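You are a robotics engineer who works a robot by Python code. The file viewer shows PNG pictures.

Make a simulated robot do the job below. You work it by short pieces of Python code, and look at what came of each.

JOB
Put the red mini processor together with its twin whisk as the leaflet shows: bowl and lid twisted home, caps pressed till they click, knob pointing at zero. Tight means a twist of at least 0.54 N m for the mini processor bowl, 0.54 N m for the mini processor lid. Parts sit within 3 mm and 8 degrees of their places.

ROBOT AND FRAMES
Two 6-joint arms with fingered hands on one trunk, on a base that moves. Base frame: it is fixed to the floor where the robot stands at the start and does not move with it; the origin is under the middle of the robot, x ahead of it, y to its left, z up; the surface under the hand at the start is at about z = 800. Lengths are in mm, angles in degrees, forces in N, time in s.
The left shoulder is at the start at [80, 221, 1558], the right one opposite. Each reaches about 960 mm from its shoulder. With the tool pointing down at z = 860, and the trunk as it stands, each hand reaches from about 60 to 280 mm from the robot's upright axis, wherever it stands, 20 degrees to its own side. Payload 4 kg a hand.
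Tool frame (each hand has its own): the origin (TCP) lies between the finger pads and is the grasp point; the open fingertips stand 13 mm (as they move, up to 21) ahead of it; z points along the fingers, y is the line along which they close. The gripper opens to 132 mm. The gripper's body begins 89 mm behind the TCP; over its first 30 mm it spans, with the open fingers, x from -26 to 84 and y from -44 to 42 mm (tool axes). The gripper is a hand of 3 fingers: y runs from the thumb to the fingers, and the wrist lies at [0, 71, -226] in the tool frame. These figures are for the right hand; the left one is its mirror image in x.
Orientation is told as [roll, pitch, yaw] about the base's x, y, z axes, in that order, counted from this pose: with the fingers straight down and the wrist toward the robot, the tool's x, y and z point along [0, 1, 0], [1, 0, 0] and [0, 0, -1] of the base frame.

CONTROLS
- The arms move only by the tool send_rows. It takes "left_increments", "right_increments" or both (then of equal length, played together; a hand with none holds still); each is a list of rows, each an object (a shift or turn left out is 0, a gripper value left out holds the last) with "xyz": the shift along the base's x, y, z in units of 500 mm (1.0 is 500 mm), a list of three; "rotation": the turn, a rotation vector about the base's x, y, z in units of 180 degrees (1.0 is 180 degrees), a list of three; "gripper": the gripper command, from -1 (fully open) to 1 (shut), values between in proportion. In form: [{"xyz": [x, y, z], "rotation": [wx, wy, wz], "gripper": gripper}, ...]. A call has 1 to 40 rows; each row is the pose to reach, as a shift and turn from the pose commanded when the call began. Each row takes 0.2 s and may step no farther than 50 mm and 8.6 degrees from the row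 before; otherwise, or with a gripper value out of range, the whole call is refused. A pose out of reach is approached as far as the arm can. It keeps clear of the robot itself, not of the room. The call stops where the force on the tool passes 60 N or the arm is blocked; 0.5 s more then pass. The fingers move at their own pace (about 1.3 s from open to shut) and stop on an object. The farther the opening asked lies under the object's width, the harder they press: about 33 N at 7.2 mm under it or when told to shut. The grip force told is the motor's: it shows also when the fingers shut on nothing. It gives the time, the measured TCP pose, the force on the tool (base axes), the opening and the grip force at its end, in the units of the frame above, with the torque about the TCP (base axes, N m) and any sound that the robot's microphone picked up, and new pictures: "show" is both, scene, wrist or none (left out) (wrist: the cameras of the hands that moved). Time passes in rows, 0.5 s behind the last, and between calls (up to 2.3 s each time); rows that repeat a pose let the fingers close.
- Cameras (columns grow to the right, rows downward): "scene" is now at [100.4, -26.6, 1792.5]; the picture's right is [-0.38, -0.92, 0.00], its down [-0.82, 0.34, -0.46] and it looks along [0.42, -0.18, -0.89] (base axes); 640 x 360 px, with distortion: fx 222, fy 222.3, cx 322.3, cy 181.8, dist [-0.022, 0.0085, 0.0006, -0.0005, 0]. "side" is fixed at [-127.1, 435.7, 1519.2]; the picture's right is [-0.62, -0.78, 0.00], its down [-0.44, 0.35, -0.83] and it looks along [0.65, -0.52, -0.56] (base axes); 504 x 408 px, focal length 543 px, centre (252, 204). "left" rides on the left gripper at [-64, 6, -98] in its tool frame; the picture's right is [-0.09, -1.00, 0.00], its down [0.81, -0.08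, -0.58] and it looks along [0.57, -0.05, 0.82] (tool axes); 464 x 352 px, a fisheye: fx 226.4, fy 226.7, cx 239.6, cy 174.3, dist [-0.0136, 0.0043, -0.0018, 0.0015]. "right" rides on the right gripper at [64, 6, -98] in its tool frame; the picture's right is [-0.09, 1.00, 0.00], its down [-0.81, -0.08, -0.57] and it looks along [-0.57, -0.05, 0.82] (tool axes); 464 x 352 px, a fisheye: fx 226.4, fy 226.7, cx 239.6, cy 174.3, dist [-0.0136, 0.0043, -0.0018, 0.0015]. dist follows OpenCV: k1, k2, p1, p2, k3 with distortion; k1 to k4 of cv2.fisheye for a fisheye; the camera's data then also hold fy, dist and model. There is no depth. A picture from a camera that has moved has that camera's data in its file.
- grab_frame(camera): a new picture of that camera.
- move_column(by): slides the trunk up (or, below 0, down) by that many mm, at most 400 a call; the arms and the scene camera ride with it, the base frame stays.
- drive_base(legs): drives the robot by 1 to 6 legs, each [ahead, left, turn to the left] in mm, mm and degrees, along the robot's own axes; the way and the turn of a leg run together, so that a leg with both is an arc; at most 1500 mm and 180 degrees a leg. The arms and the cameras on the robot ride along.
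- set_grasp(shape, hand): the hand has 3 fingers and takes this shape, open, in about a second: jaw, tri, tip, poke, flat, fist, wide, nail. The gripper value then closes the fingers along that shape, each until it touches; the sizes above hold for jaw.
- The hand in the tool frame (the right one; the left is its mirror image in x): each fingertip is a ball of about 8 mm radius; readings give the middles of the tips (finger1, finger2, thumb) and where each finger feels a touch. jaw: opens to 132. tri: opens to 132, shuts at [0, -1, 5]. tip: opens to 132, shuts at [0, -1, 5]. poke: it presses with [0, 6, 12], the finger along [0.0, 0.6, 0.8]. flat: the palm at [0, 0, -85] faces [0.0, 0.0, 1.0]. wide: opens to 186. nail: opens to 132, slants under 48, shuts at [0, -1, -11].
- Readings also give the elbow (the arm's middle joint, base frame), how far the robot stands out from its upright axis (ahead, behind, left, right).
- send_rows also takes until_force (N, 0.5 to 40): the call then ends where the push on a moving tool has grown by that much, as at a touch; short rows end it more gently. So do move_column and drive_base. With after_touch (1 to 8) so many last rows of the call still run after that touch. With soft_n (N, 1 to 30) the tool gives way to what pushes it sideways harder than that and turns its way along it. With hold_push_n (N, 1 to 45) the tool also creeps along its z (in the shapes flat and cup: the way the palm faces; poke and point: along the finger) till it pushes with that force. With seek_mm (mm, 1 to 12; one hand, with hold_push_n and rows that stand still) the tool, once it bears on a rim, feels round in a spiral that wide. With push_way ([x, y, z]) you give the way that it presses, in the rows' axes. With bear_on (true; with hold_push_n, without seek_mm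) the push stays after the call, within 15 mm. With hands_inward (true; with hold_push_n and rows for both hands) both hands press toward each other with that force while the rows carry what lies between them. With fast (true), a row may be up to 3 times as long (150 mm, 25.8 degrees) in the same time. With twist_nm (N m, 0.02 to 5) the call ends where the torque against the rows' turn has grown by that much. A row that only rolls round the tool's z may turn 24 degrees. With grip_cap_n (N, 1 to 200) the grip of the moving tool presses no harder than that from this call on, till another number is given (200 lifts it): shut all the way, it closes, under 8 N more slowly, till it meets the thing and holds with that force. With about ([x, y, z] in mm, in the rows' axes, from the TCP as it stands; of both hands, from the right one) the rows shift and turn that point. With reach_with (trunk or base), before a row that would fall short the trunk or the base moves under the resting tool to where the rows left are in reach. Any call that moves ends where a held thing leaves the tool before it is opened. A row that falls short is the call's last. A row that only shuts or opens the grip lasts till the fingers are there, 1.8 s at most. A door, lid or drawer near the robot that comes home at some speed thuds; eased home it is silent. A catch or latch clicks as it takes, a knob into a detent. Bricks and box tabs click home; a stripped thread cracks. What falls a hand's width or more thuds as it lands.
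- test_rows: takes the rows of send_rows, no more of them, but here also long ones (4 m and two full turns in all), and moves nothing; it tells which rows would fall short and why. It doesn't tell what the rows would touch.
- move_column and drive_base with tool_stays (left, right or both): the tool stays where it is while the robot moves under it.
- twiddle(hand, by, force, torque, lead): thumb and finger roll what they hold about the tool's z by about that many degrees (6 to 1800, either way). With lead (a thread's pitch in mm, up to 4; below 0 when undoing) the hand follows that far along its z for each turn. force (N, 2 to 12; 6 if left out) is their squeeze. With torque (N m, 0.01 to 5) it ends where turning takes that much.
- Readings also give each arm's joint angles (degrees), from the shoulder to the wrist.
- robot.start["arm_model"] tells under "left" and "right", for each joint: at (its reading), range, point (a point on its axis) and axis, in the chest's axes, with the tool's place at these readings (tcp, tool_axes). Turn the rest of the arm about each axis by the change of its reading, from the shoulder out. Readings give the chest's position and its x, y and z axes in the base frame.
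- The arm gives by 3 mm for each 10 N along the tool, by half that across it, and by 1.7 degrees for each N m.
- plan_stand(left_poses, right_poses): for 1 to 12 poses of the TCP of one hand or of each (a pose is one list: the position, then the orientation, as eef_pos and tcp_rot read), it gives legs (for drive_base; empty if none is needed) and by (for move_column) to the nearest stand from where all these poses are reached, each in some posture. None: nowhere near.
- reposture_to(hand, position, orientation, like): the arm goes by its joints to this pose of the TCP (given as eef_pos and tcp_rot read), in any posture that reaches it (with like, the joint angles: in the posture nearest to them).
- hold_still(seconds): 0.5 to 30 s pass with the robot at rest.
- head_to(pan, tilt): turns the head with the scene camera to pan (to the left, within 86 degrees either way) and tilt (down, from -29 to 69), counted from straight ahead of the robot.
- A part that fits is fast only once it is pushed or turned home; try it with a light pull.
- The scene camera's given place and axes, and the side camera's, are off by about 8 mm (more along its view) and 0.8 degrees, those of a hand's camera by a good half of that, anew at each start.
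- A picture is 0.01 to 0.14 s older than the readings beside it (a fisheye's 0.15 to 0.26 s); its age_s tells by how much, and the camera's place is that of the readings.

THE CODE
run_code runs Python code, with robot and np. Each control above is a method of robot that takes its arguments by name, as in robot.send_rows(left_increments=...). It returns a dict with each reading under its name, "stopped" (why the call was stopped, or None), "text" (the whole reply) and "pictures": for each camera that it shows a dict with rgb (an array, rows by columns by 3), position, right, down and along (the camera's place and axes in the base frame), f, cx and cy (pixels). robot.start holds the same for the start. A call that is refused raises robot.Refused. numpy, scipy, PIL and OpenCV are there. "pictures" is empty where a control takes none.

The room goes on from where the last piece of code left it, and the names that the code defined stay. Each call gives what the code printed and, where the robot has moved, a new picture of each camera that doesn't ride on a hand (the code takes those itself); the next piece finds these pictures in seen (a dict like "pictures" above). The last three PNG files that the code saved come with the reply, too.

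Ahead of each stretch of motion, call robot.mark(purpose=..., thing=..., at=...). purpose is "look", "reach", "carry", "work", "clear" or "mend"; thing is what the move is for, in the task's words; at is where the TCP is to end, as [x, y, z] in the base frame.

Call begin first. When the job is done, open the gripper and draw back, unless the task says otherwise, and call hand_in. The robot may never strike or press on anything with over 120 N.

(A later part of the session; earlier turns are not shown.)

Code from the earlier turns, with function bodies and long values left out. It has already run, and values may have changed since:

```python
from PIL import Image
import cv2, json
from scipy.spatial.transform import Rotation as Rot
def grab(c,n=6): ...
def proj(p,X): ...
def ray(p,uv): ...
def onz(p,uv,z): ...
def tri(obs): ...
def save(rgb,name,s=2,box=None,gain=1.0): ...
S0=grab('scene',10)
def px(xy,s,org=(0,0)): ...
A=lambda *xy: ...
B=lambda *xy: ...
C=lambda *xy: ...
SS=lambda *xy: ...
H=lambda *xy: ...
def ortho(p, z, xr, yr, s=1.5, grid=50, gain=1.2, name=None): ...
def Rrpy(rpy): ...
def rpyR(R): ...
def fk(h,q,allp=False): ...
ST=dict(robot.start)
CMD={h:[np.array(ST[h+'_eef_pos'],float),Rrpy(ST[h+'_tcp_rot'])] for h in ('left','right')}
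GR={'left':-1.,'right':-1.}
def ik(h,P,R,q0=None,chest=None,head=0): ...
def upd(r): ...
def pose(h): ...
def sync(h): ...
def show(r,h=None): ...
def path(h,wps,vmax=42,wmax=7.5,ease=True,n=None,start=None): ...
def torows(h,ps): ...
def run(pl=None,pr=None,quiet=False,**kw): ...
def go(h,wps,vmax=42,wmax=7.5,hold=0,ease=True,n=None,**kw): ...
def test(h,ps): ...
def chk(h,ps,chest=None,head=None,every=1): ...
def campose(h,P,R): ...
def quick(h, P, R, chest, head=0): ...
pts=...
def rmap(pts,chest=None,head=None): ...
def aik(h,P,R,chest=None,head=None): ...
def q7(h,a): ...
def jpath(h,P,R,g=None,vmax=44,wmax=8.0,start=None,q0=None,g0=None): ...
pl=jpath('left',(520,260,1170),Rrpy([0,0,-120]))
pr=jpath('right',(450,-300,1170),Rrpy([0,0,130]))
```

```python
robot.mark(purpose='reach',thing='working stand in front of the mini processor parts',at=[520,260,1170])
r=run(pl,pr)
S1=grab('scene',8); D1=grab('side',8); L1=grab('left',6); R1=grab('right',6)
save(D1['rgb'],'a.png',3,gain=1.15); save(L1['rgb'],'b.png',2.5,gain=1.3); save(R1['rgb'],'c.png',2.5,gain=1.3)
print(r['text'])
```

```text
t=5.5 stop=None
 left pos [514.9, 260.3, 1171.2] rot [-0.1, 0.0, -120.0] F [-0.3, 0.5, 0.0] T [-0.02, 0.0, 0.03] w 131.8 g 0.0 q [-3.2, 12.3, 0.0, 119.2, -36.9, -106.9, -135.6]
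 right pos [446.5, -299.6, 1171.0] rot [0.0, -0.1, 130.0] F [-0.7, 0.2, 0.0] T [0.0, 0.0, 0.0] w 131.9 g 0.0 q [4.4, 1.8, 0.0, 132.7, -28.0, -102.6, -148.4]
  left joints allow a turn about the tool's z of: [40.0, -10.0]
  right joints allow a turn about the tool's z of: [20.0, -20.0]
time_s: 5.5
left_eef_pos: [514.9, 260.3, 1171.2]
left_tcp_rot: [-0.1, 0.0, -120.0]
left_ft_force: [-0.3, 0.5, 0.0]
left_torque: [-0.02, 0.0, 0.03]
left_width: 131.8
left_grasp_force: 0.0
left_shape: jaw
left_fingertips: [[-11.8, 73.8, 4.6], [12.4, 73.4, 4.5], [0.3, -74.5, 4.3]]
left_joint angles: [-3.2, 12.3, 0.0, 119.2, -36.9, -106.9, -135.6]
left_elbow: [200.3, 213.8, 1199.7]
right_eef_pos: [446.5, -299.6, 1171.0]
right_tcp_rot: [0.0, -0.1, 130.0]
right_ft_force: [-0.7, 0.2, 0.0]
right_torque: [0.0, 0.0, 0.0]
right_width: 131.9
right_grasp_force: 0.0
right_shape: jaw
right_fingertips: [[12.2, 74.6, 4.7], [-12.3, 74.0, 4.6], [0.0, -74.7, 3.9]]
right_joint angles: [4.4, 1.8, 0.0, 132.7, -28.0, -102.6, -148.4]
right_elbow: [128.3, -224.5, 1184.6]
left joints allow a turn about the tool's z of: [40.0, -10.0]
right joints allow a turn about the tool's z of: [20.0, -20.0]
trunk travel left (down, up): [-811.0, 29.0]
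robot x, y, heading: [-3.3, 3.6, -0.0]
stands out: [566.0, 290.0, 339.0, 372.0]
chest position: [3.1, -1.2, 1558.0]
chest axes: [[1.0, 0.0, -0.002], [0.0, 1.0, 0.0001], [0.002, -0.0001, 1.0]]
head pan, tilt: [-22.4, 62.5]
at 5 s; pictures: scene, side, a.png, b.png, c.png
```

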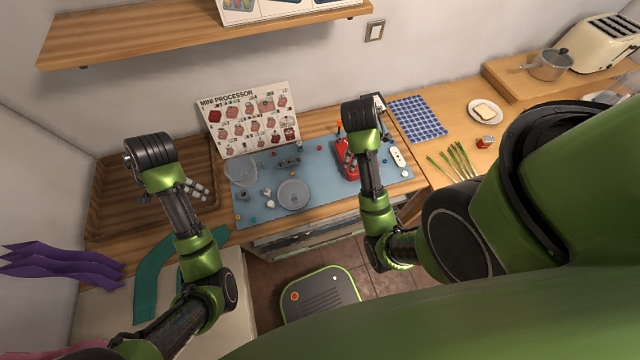

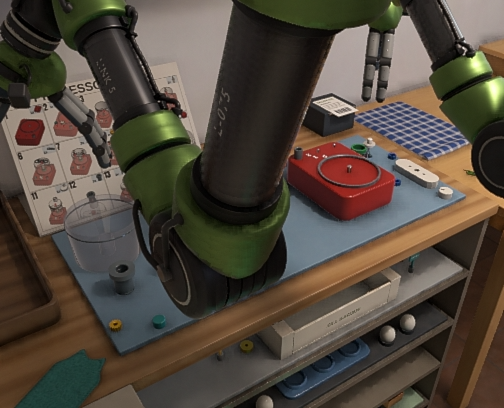

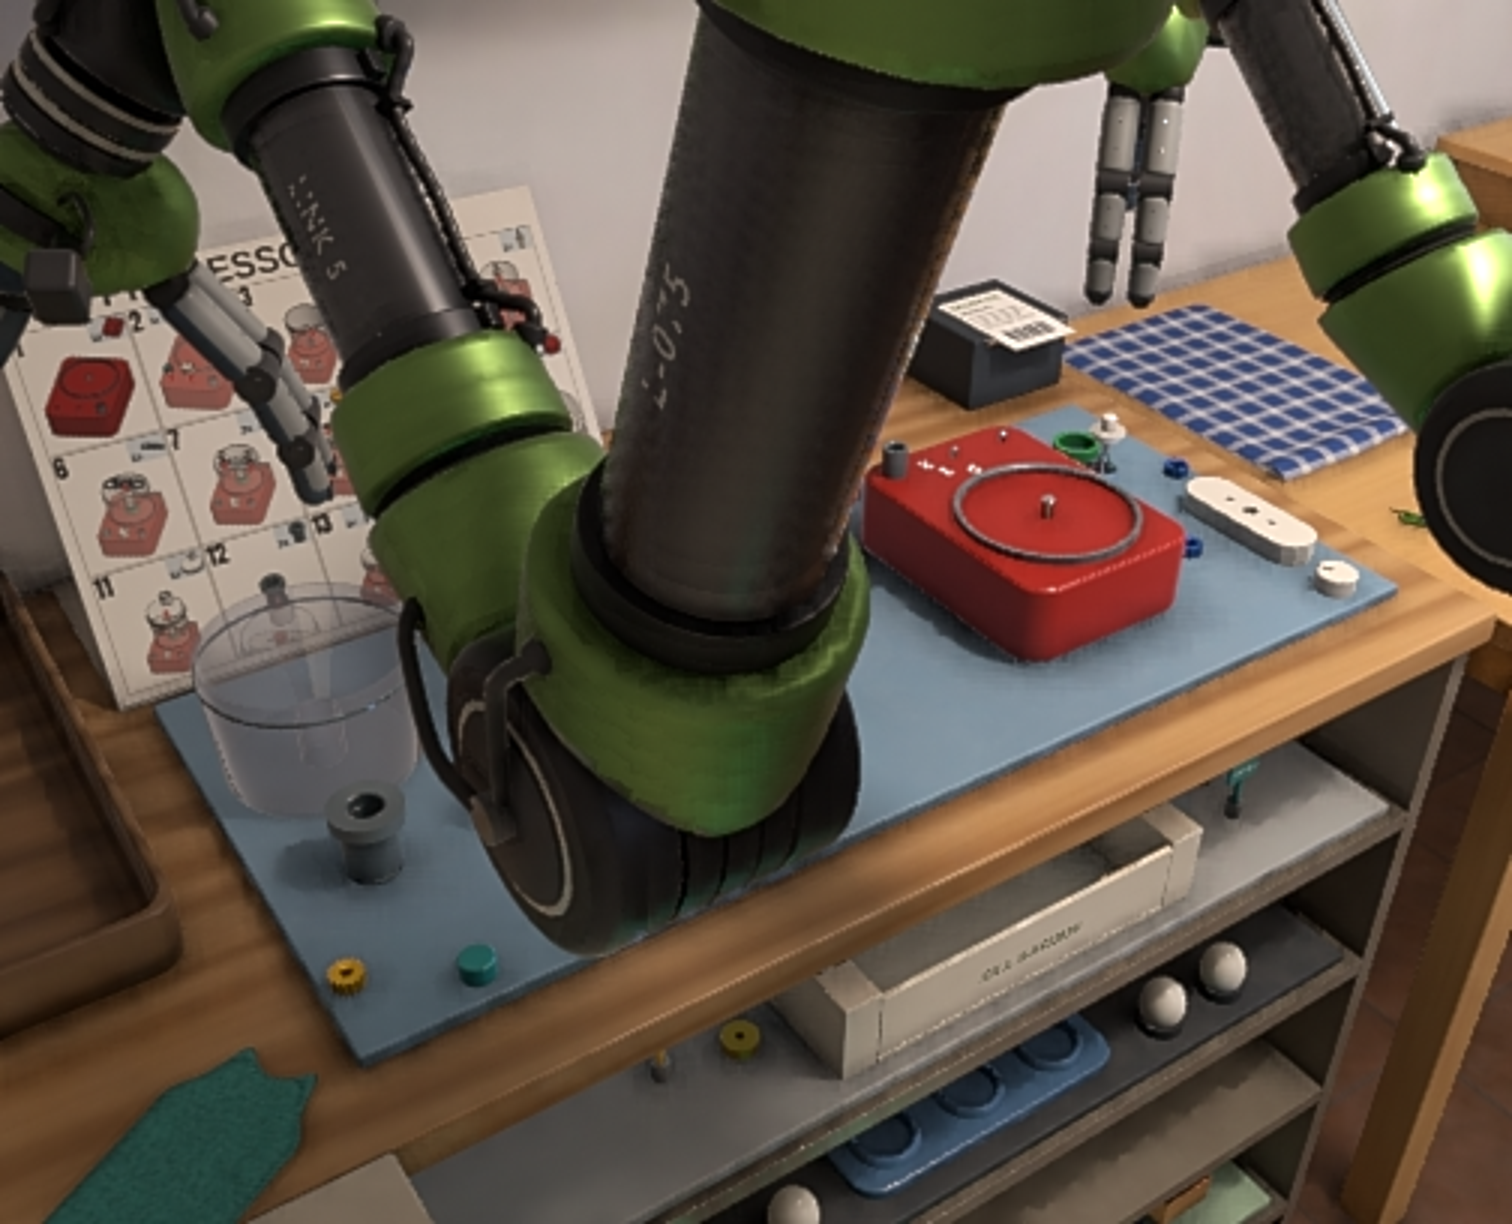

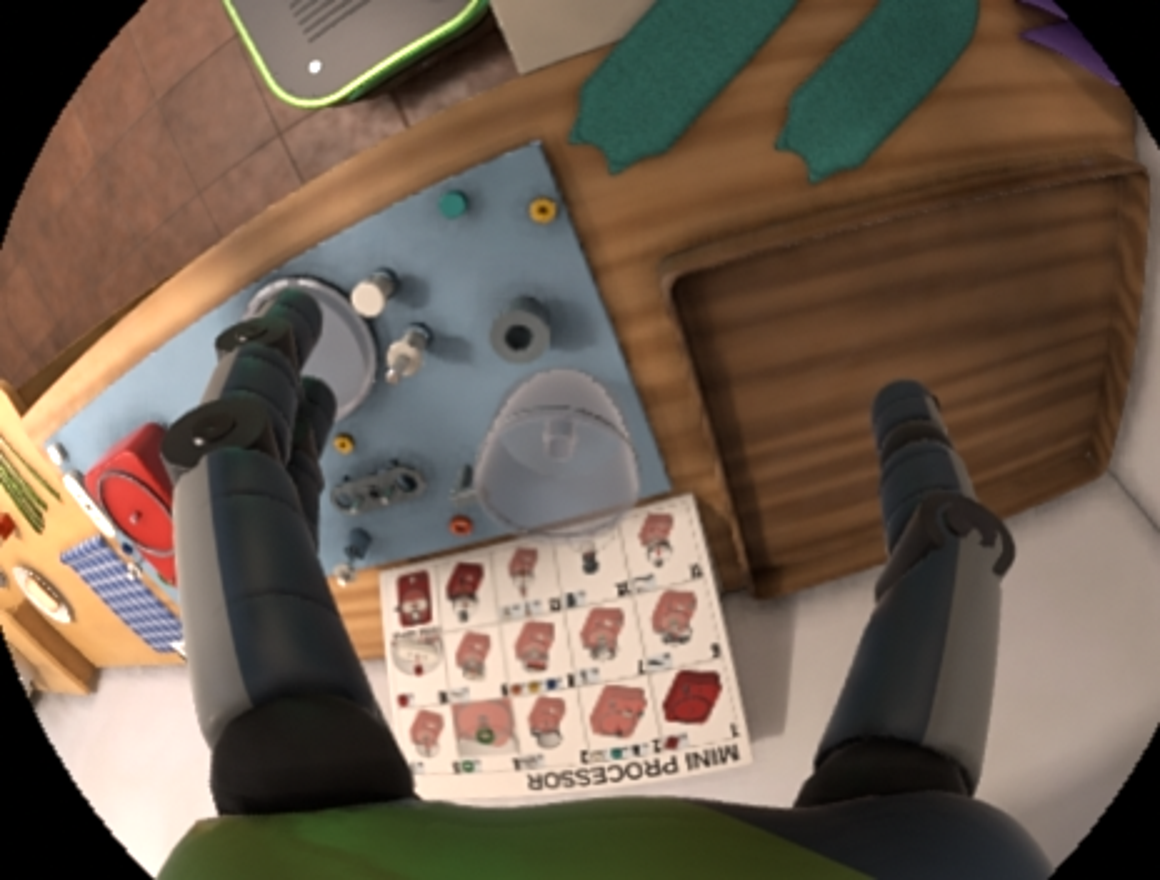

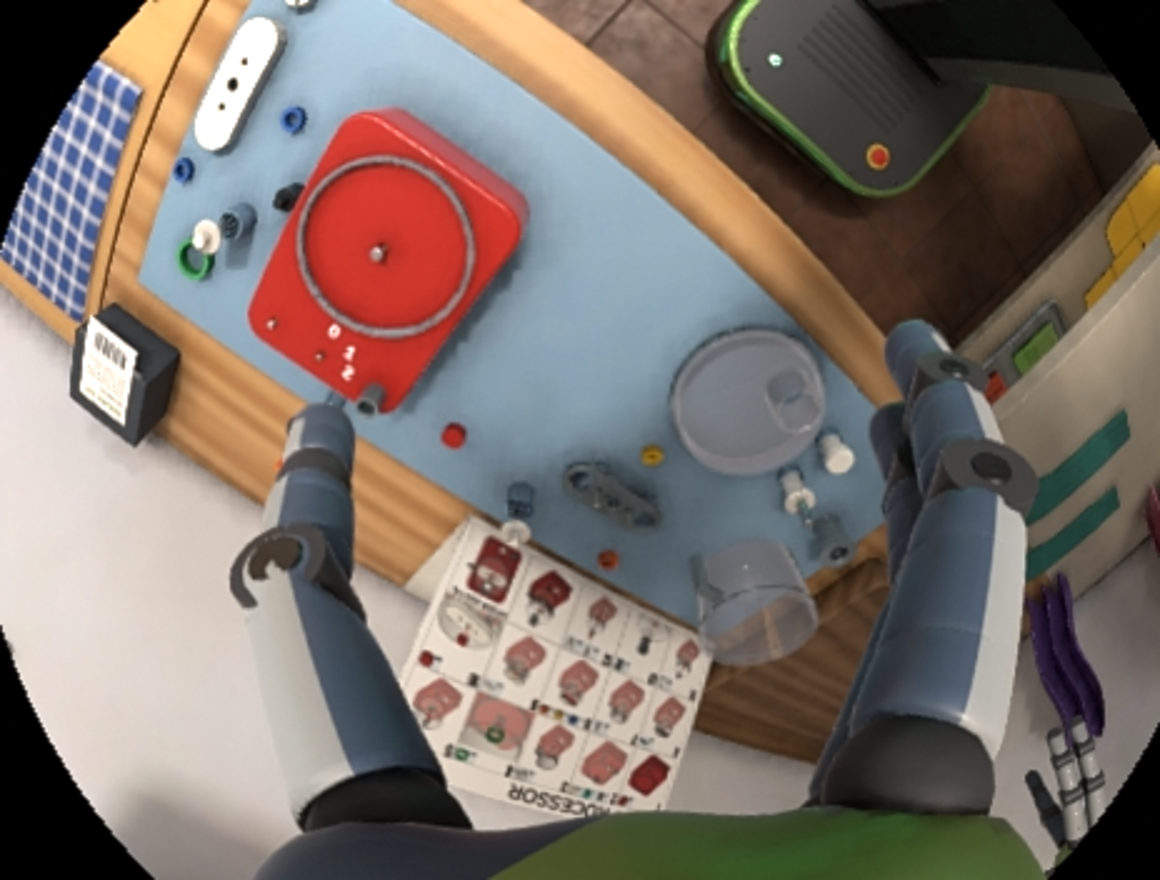

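```python
robot.mark(purpose='reach',thing='working stand in front of the mini processor parts',at=[595,-15,1010])
r=upd(robot.drive_base(legs=[[78,-230,-4.5]])); show(r); print(r['robot x, y, heading'],r['chest position'])
r=upd(robot.move_column(by=-170)); show(r); print(r['robot x, y, heading'],r['chest position'],r['chest axes'])
sync('left'); sync('right')
S2=grab('scene',8); D2=grab('side',8); L2=grab('left',6); R2=grab('right',6)
save(S2['rgb'],'a.png',2.5,gain=1.15); save(L2['rgb'][::-1,::-1],'b.png',2.5,gain=1.3); save(R2['rgb'][::-1,::-1],'c.png',2.5,gain=1.3)
```

```text
t=8.1 stop=None
 left pos [601.2, -2.2, 1173.1] rot [0.0, -0.1, -124.1] F [-1.0, 0.5, 1.0] T [0.01, 0.0, 0.0] w 131.8 g 0.1 q [-3.2, 12.3, 0.0, 119.2, -36.9, -106.9, -135.7]
 right pos [490.5, -556.1, 1171.3] rot [0.1, -0.1, 125.7] F [-0.3, -0.5, -0.4] T [0.0, 0.0, -0.02] w 131.9 g 0.1 q [4.5, 1.8, 0.0, 132.9, -28.0, -102.7, -148.5]
[66.9, -226.8, -4.6] [70.6, -223.2, 1558.0]
t=10.8 stop=None
 left pos [600.6, -3.5, 1002.5] rot [0.0, -0.1, -124.1] F [-0.6, 0.4, -0.6] T [-0.01, 0.01, -0.01] w 131.8 g 0.1 q [-3.2, 12.3, 0.0, 119.1, -36.9, -106.8, -135.6]
 right pos [491.7, -557.1, 1001.9] rot [0.1, -0.1, 125.7] F [0.3, -1.0, 0.2] T [-0.02, -0.04, 0.07] w 131.9 g 0.0 q [4.5, 1.8, 0.0, 132.7, -28.0, -102.5, -148.4]
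[66.9, -226.8, -4.6] [69.1, -225.3, 1389.7] [[0.9973, -0.073, -0.0018], [0.073, 0.9973, 0.0001], [0.0018, -0.0002, 1.0]]
at 11 s; pictures: scene, side, a.png, b.png, c.png
```

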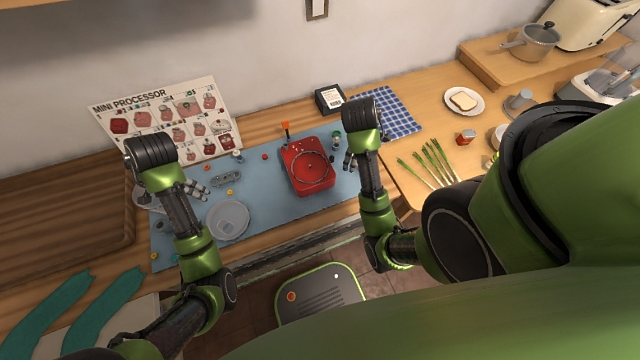

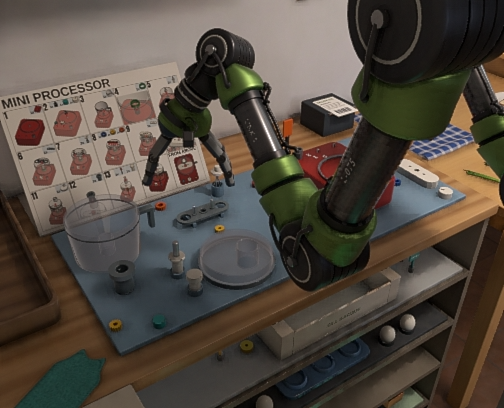

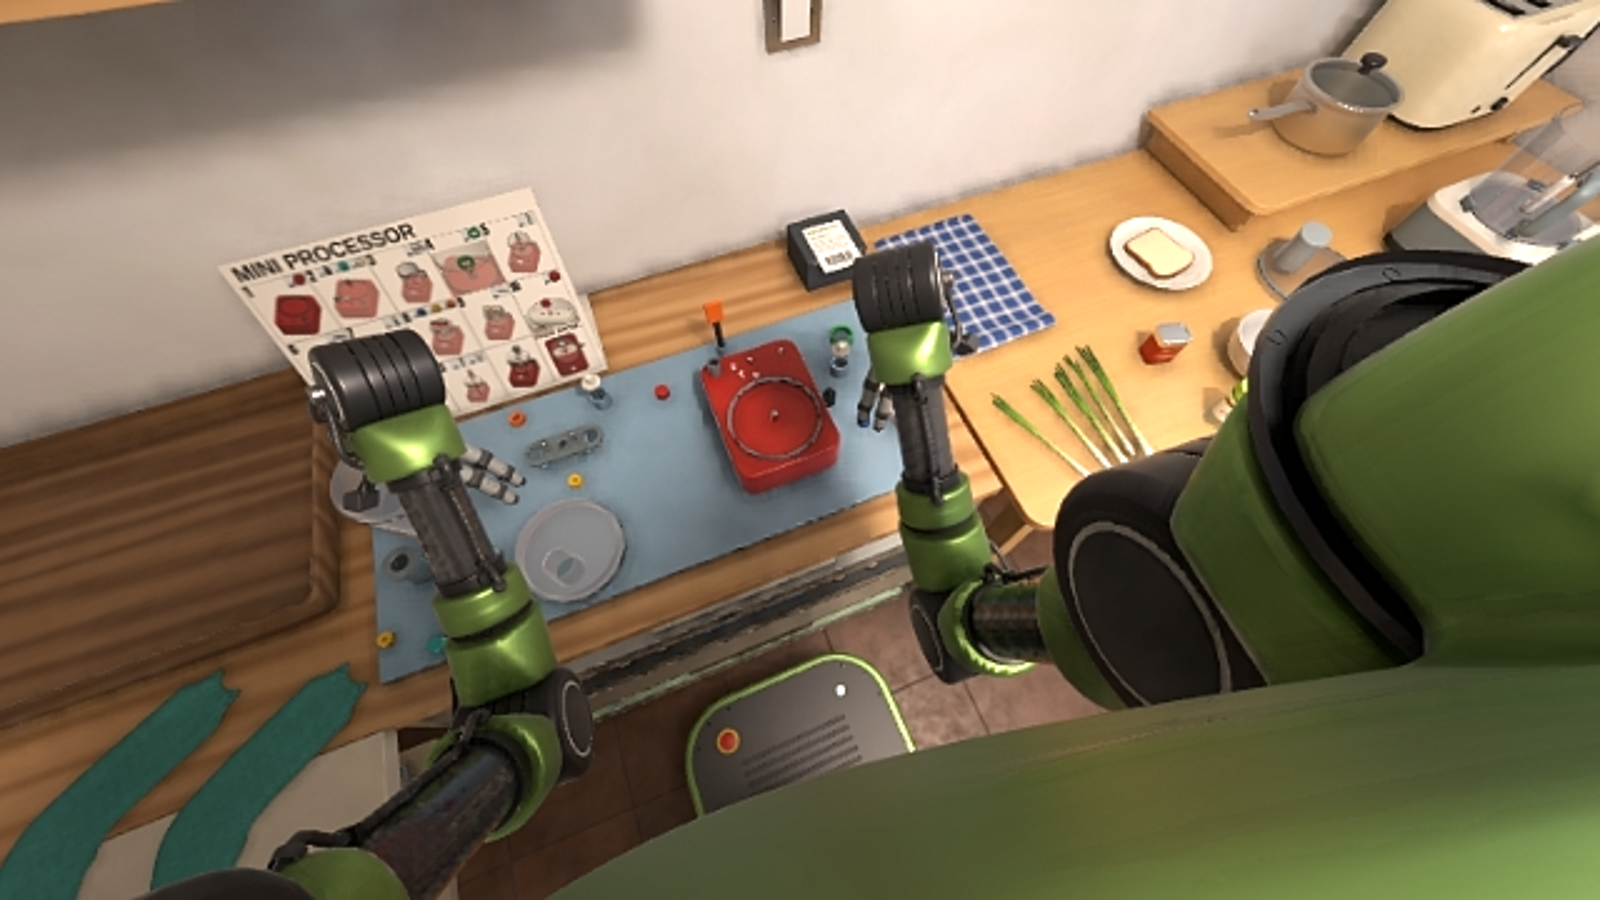

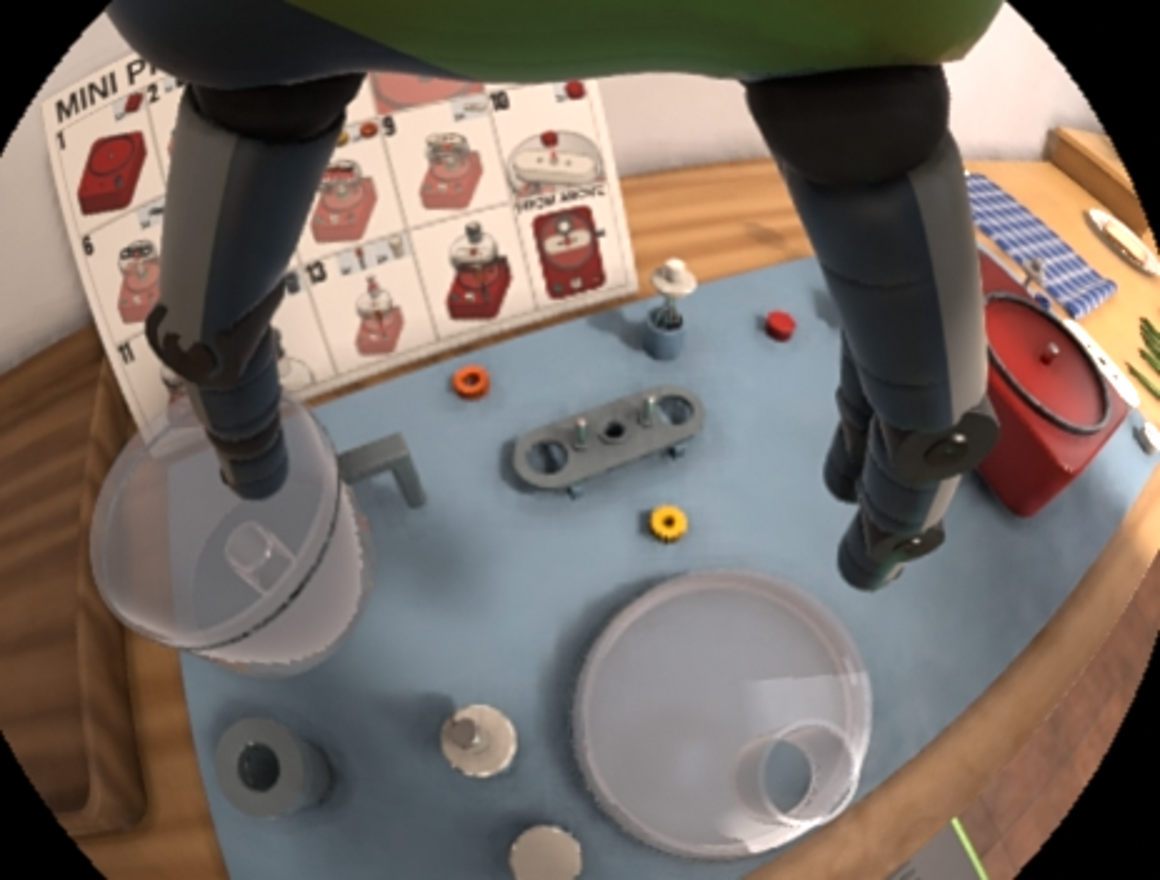

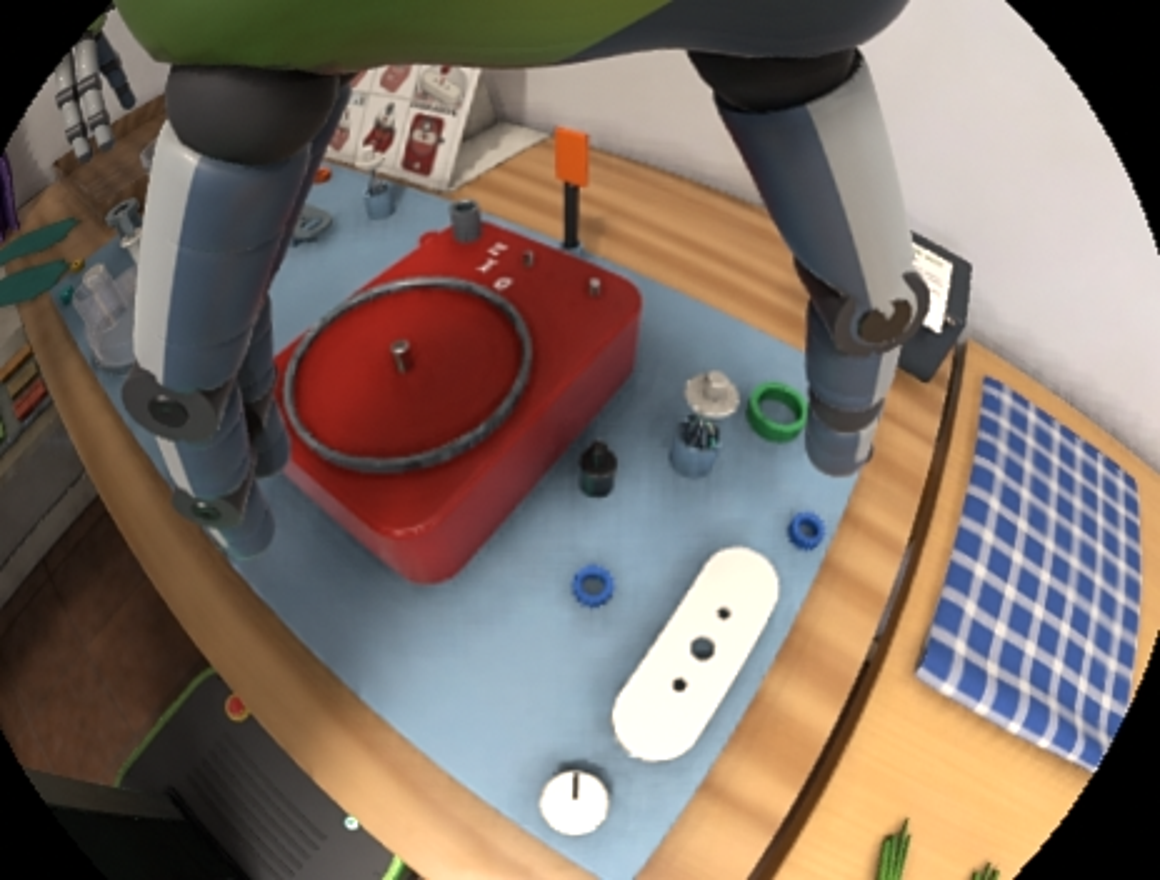

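```python
LC=np.array([947,-4,935.]); Lu=np.array([-np.sin(np.radians(4.)),-np.cos(np.radians(4.)),0]); Lw=np.array([.5*np.cos(np.radians(4.)),-.5*np.sin(np.radians(4.)),.866]); Ln=np.cross(Lu,Lw)
print(Ln)
def lookpose(u,w,dist,yaw,pitch):
    R=Rot.from_rotvec(Lu*np.radians(pitch)).as_matrix()@Rrpy([0,0,yaw])
    c,al=campose('left',np.zeros(3),R)
    T=LC+u*Lu+w*Lw
    cam=T-al*dist
    return cam-c,R
for u,w,yaw in[(-90,15,-105),(110,15,-115)]:
    P,R=lookpose(u,w,185,yaw,20)
    tips=[P+R@np.array(t) for t in ST['left_fingertips']]+[P+R@np.array([0,70,-226])]
    print(P.round(),rpyR(R).round(),aik('left',P,R),[round((t-LC)@Ln) for t in tips],[t.round() for t in tips])
def chk(h,ps):
    o=[aik(h,p,R) for p,R,g in ps]
    if any(a is None for a,m in o): print(h,'OUT OF REACH',[round(m) for a,m in o]); return False
    q=np.array([a for a,m in o]); print(h,'reach margin %.0f bend max %.0f roll %.0f..%.0f'%(min(m for a,m in o),q[:,4].max(),q[:,5].min(),q[:,5].max()))
    return q[:,4].max()<114.5 and np.abs(q[:,5]).max()<171 and np.abs(np.diff(q[:,5])).max(initial=0)<60
```

```text
[-0.86389047  0.06040911  0.5       ]
[904.  94. 984.] [  20.    4. -104.] (array([  8.31326738, -36.1813739 ,  40.52987681,  37.3890636 ,
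        71.02758902,  98.51167132]), np.float64(44.54051455972501)) [81, 65, 55, 249] [array([877.,  26., 971.]), array([899.,  20., 979.]), array([924., 166., 985.]), array([ 810.,   32., 1192.])]
[892. -99. 985.] [  19.    7. -114.] (array([ -8.62462271, -37.91833267,  43.19598132,  43.52787717,
        76.13693002,  93.826796  ]), np.float64(50.520832394640706)) [87, 73, 46, 256] [array([ 854., -161.,  968.]), array([ 875., -171.,  976.]), array([924., -31., 990.]), array([ 787., -157., 1189.])]
at 11 s; pictures: none, as the robot has not moved
```

```python
def leaf(p,ur,wr,s=4,gain=1.25,name=None,off=0):
    U,W=np.meshgrid(np.arange(ur[0],ur[1],1/s),np.arange(wr[1],wr[0],-1/s))
    X=LC+U[...,None]*Lu+W[...,None]*Lw+off*Ln
    uv=proj(p,X).astype(np.float32)
    im=cv2.remap(p['rgb'].astype(np.float32),uv[...,0],uv[...,1],cv2.INTER_LANCZOS4)
    bl=cv2.GaussianBlur(im,(0,0),s*0.9); im=im+0.9*(im-bl)
    im=Image.fromarray(np.clip(im*gain,0,255).astype(np.uint8))
    if name: im.save(name)
    return im
P1,Ra=lookpose(-85,10,180,-105,20); P2,Rb=lookpose(110,10,180,-112,20)
robot.mark(purpose='look',thing='leaflet, left half',at=list(P1))
p=path('left',[(P1,Ra)]); assert chk('left',p); run(p)
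L3=grab('left',12)
robot.mark(purpose='look',thing='leaflet, right half',at=list(P2))
p=path('left',[(P2,Rb)]); assert chk('left',p); run(p)
L4=grab('left',12)
leaf(L3,(-230,60),(-160,140),4.6,name='a.png'); leaf(L4,(-60,230),(-160,140),4.6,name='b.png')
```

```text
left reach margin 42 bend max 105 roll 97..134
t=13.4 stop=None
 left pos [905.7, 87.4, 974.6] rot [19.5, 3.9, -104.5] F [0.3, 0.8, 0.5] T [0.02, 0.01, -0.03] w 131.8 g 0.0 q [7.3, 47.5, 0.0, 52.1, -38.1, -70.4, -97.5]
  left joints allow a turn about the tool's z of: [60.0, -40.0]
left reach margin 46 bend max 77 roll 90..97
t=15.3 stop=None
 left pos [891.6, -101.3, 976.6] rot [19.1, 6.4, -111.0] F [0.4, 0.3, 0.3] T [-0.01, 0.01, 0.01] w 131.8 g 0.2 q [-9.5, 46.3, 0.0, 54.3, -44.2, -77.4, -90.4]
  left joints allow a turn about the tool's z of: [70.0, -50.0]
at 15 s; pictures: scene, side, a.png, b.png
```

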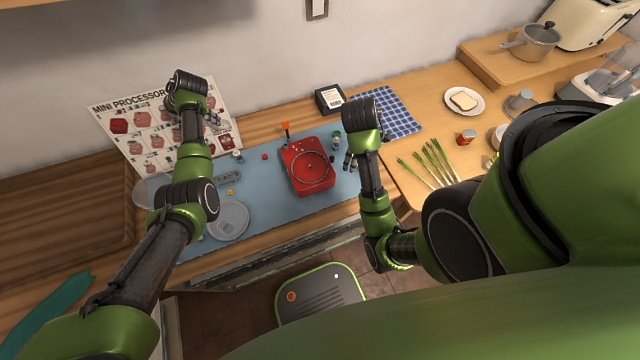

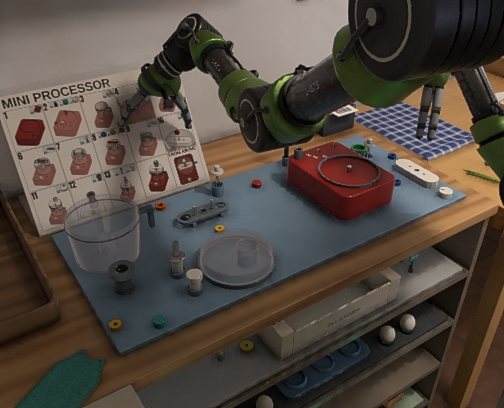

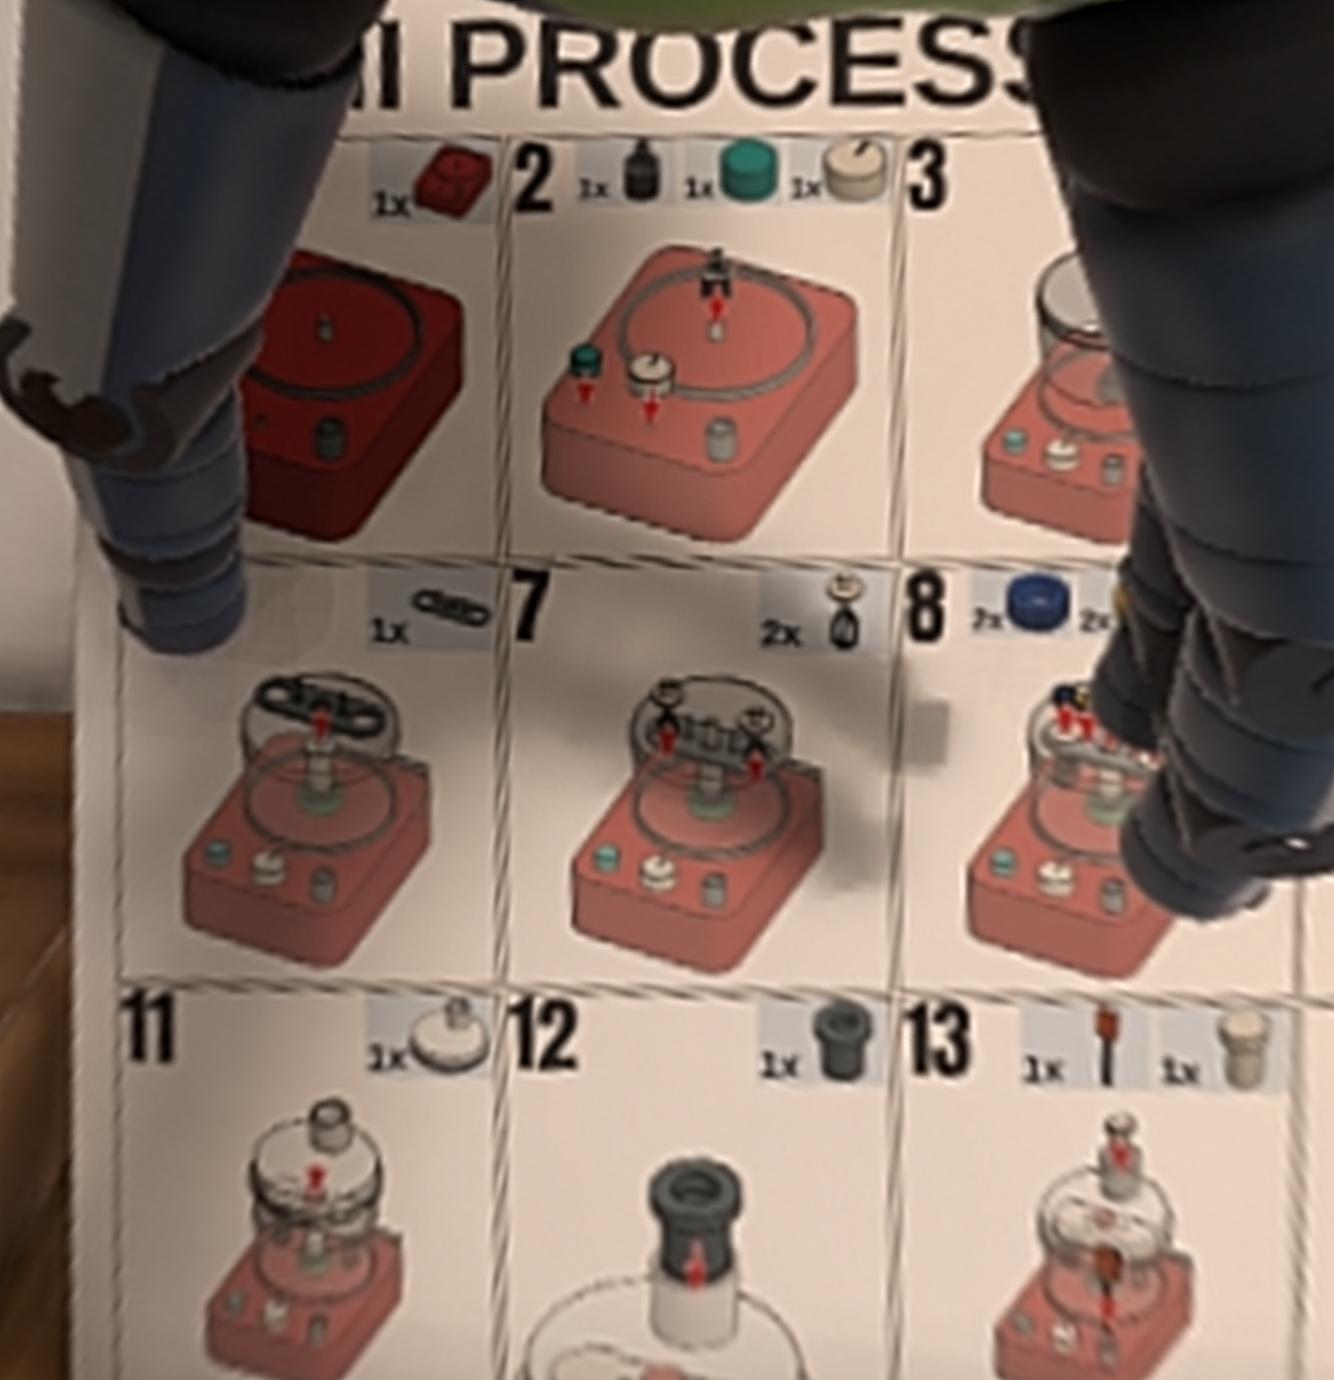

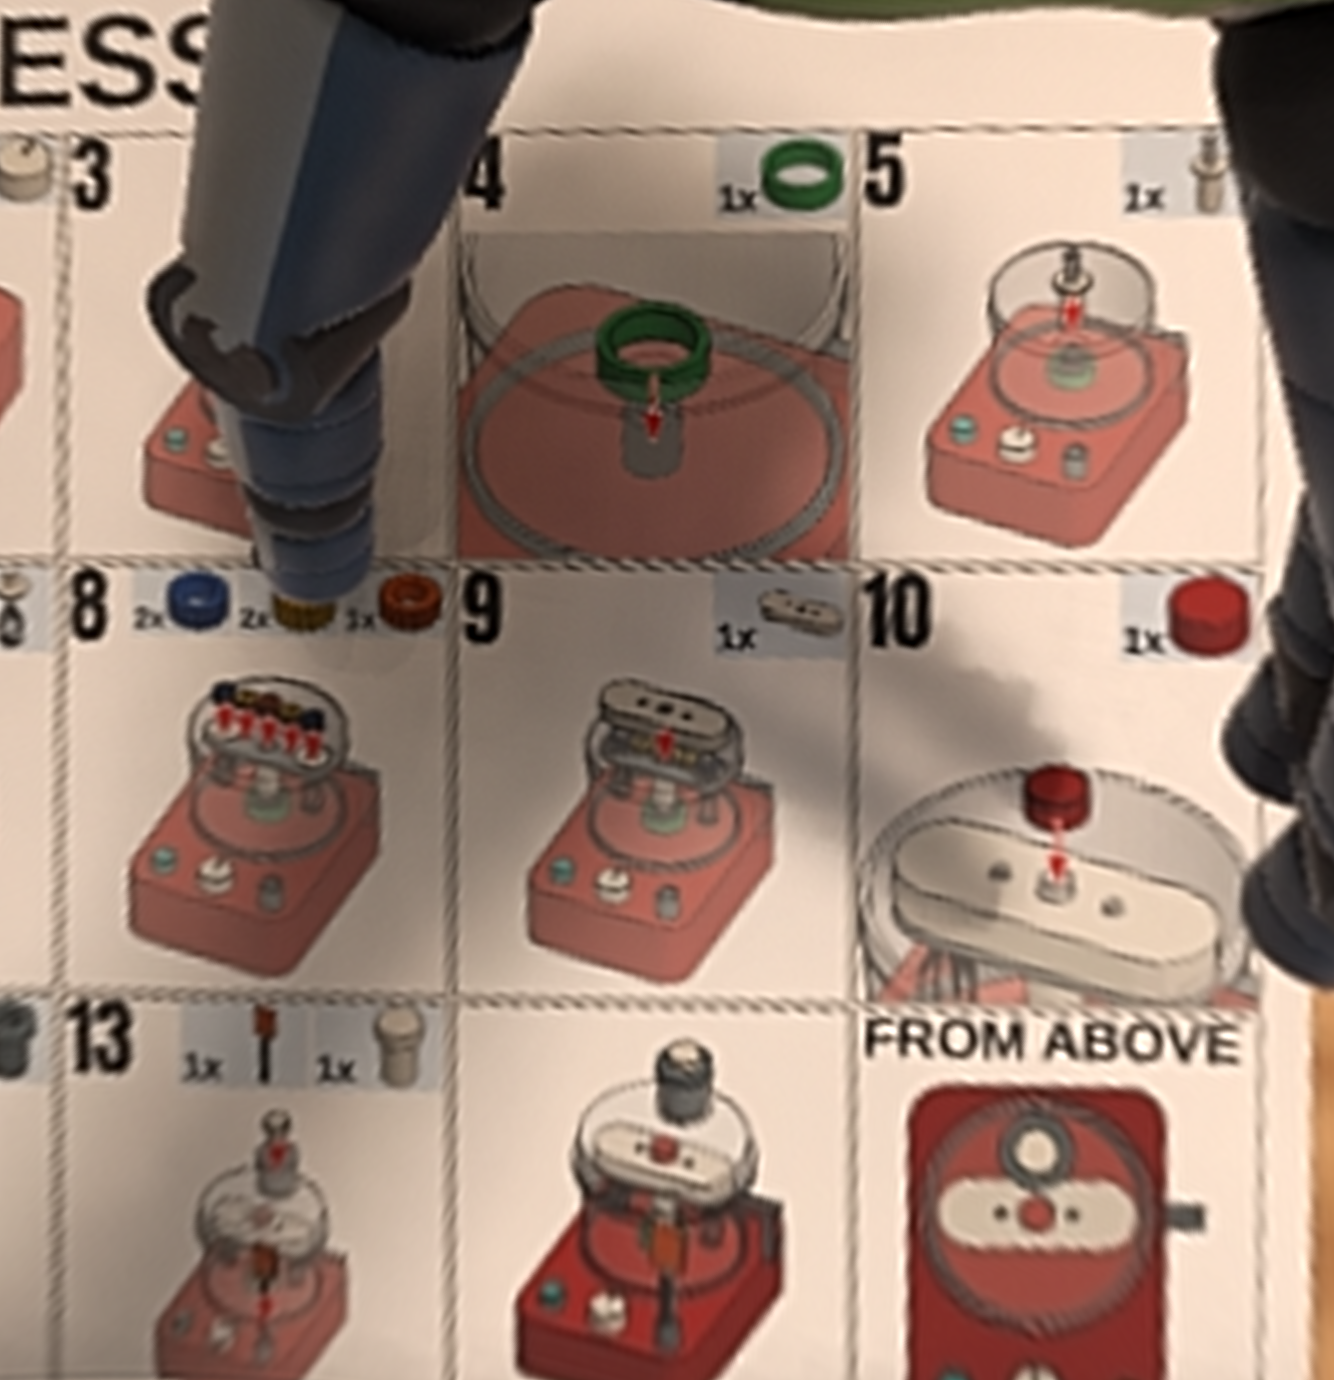

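```python
leaf(L4,(30,225),(-195,-70),7.5,name='a.png'); leaf(L3,(-210,60),(-195,-70),5.5,name='b.png'); leaf(L3,(-130,50),(15,115),8,name='c.png')
```

```text
at 15 s; pictures: a.png, b.png, c.png
```

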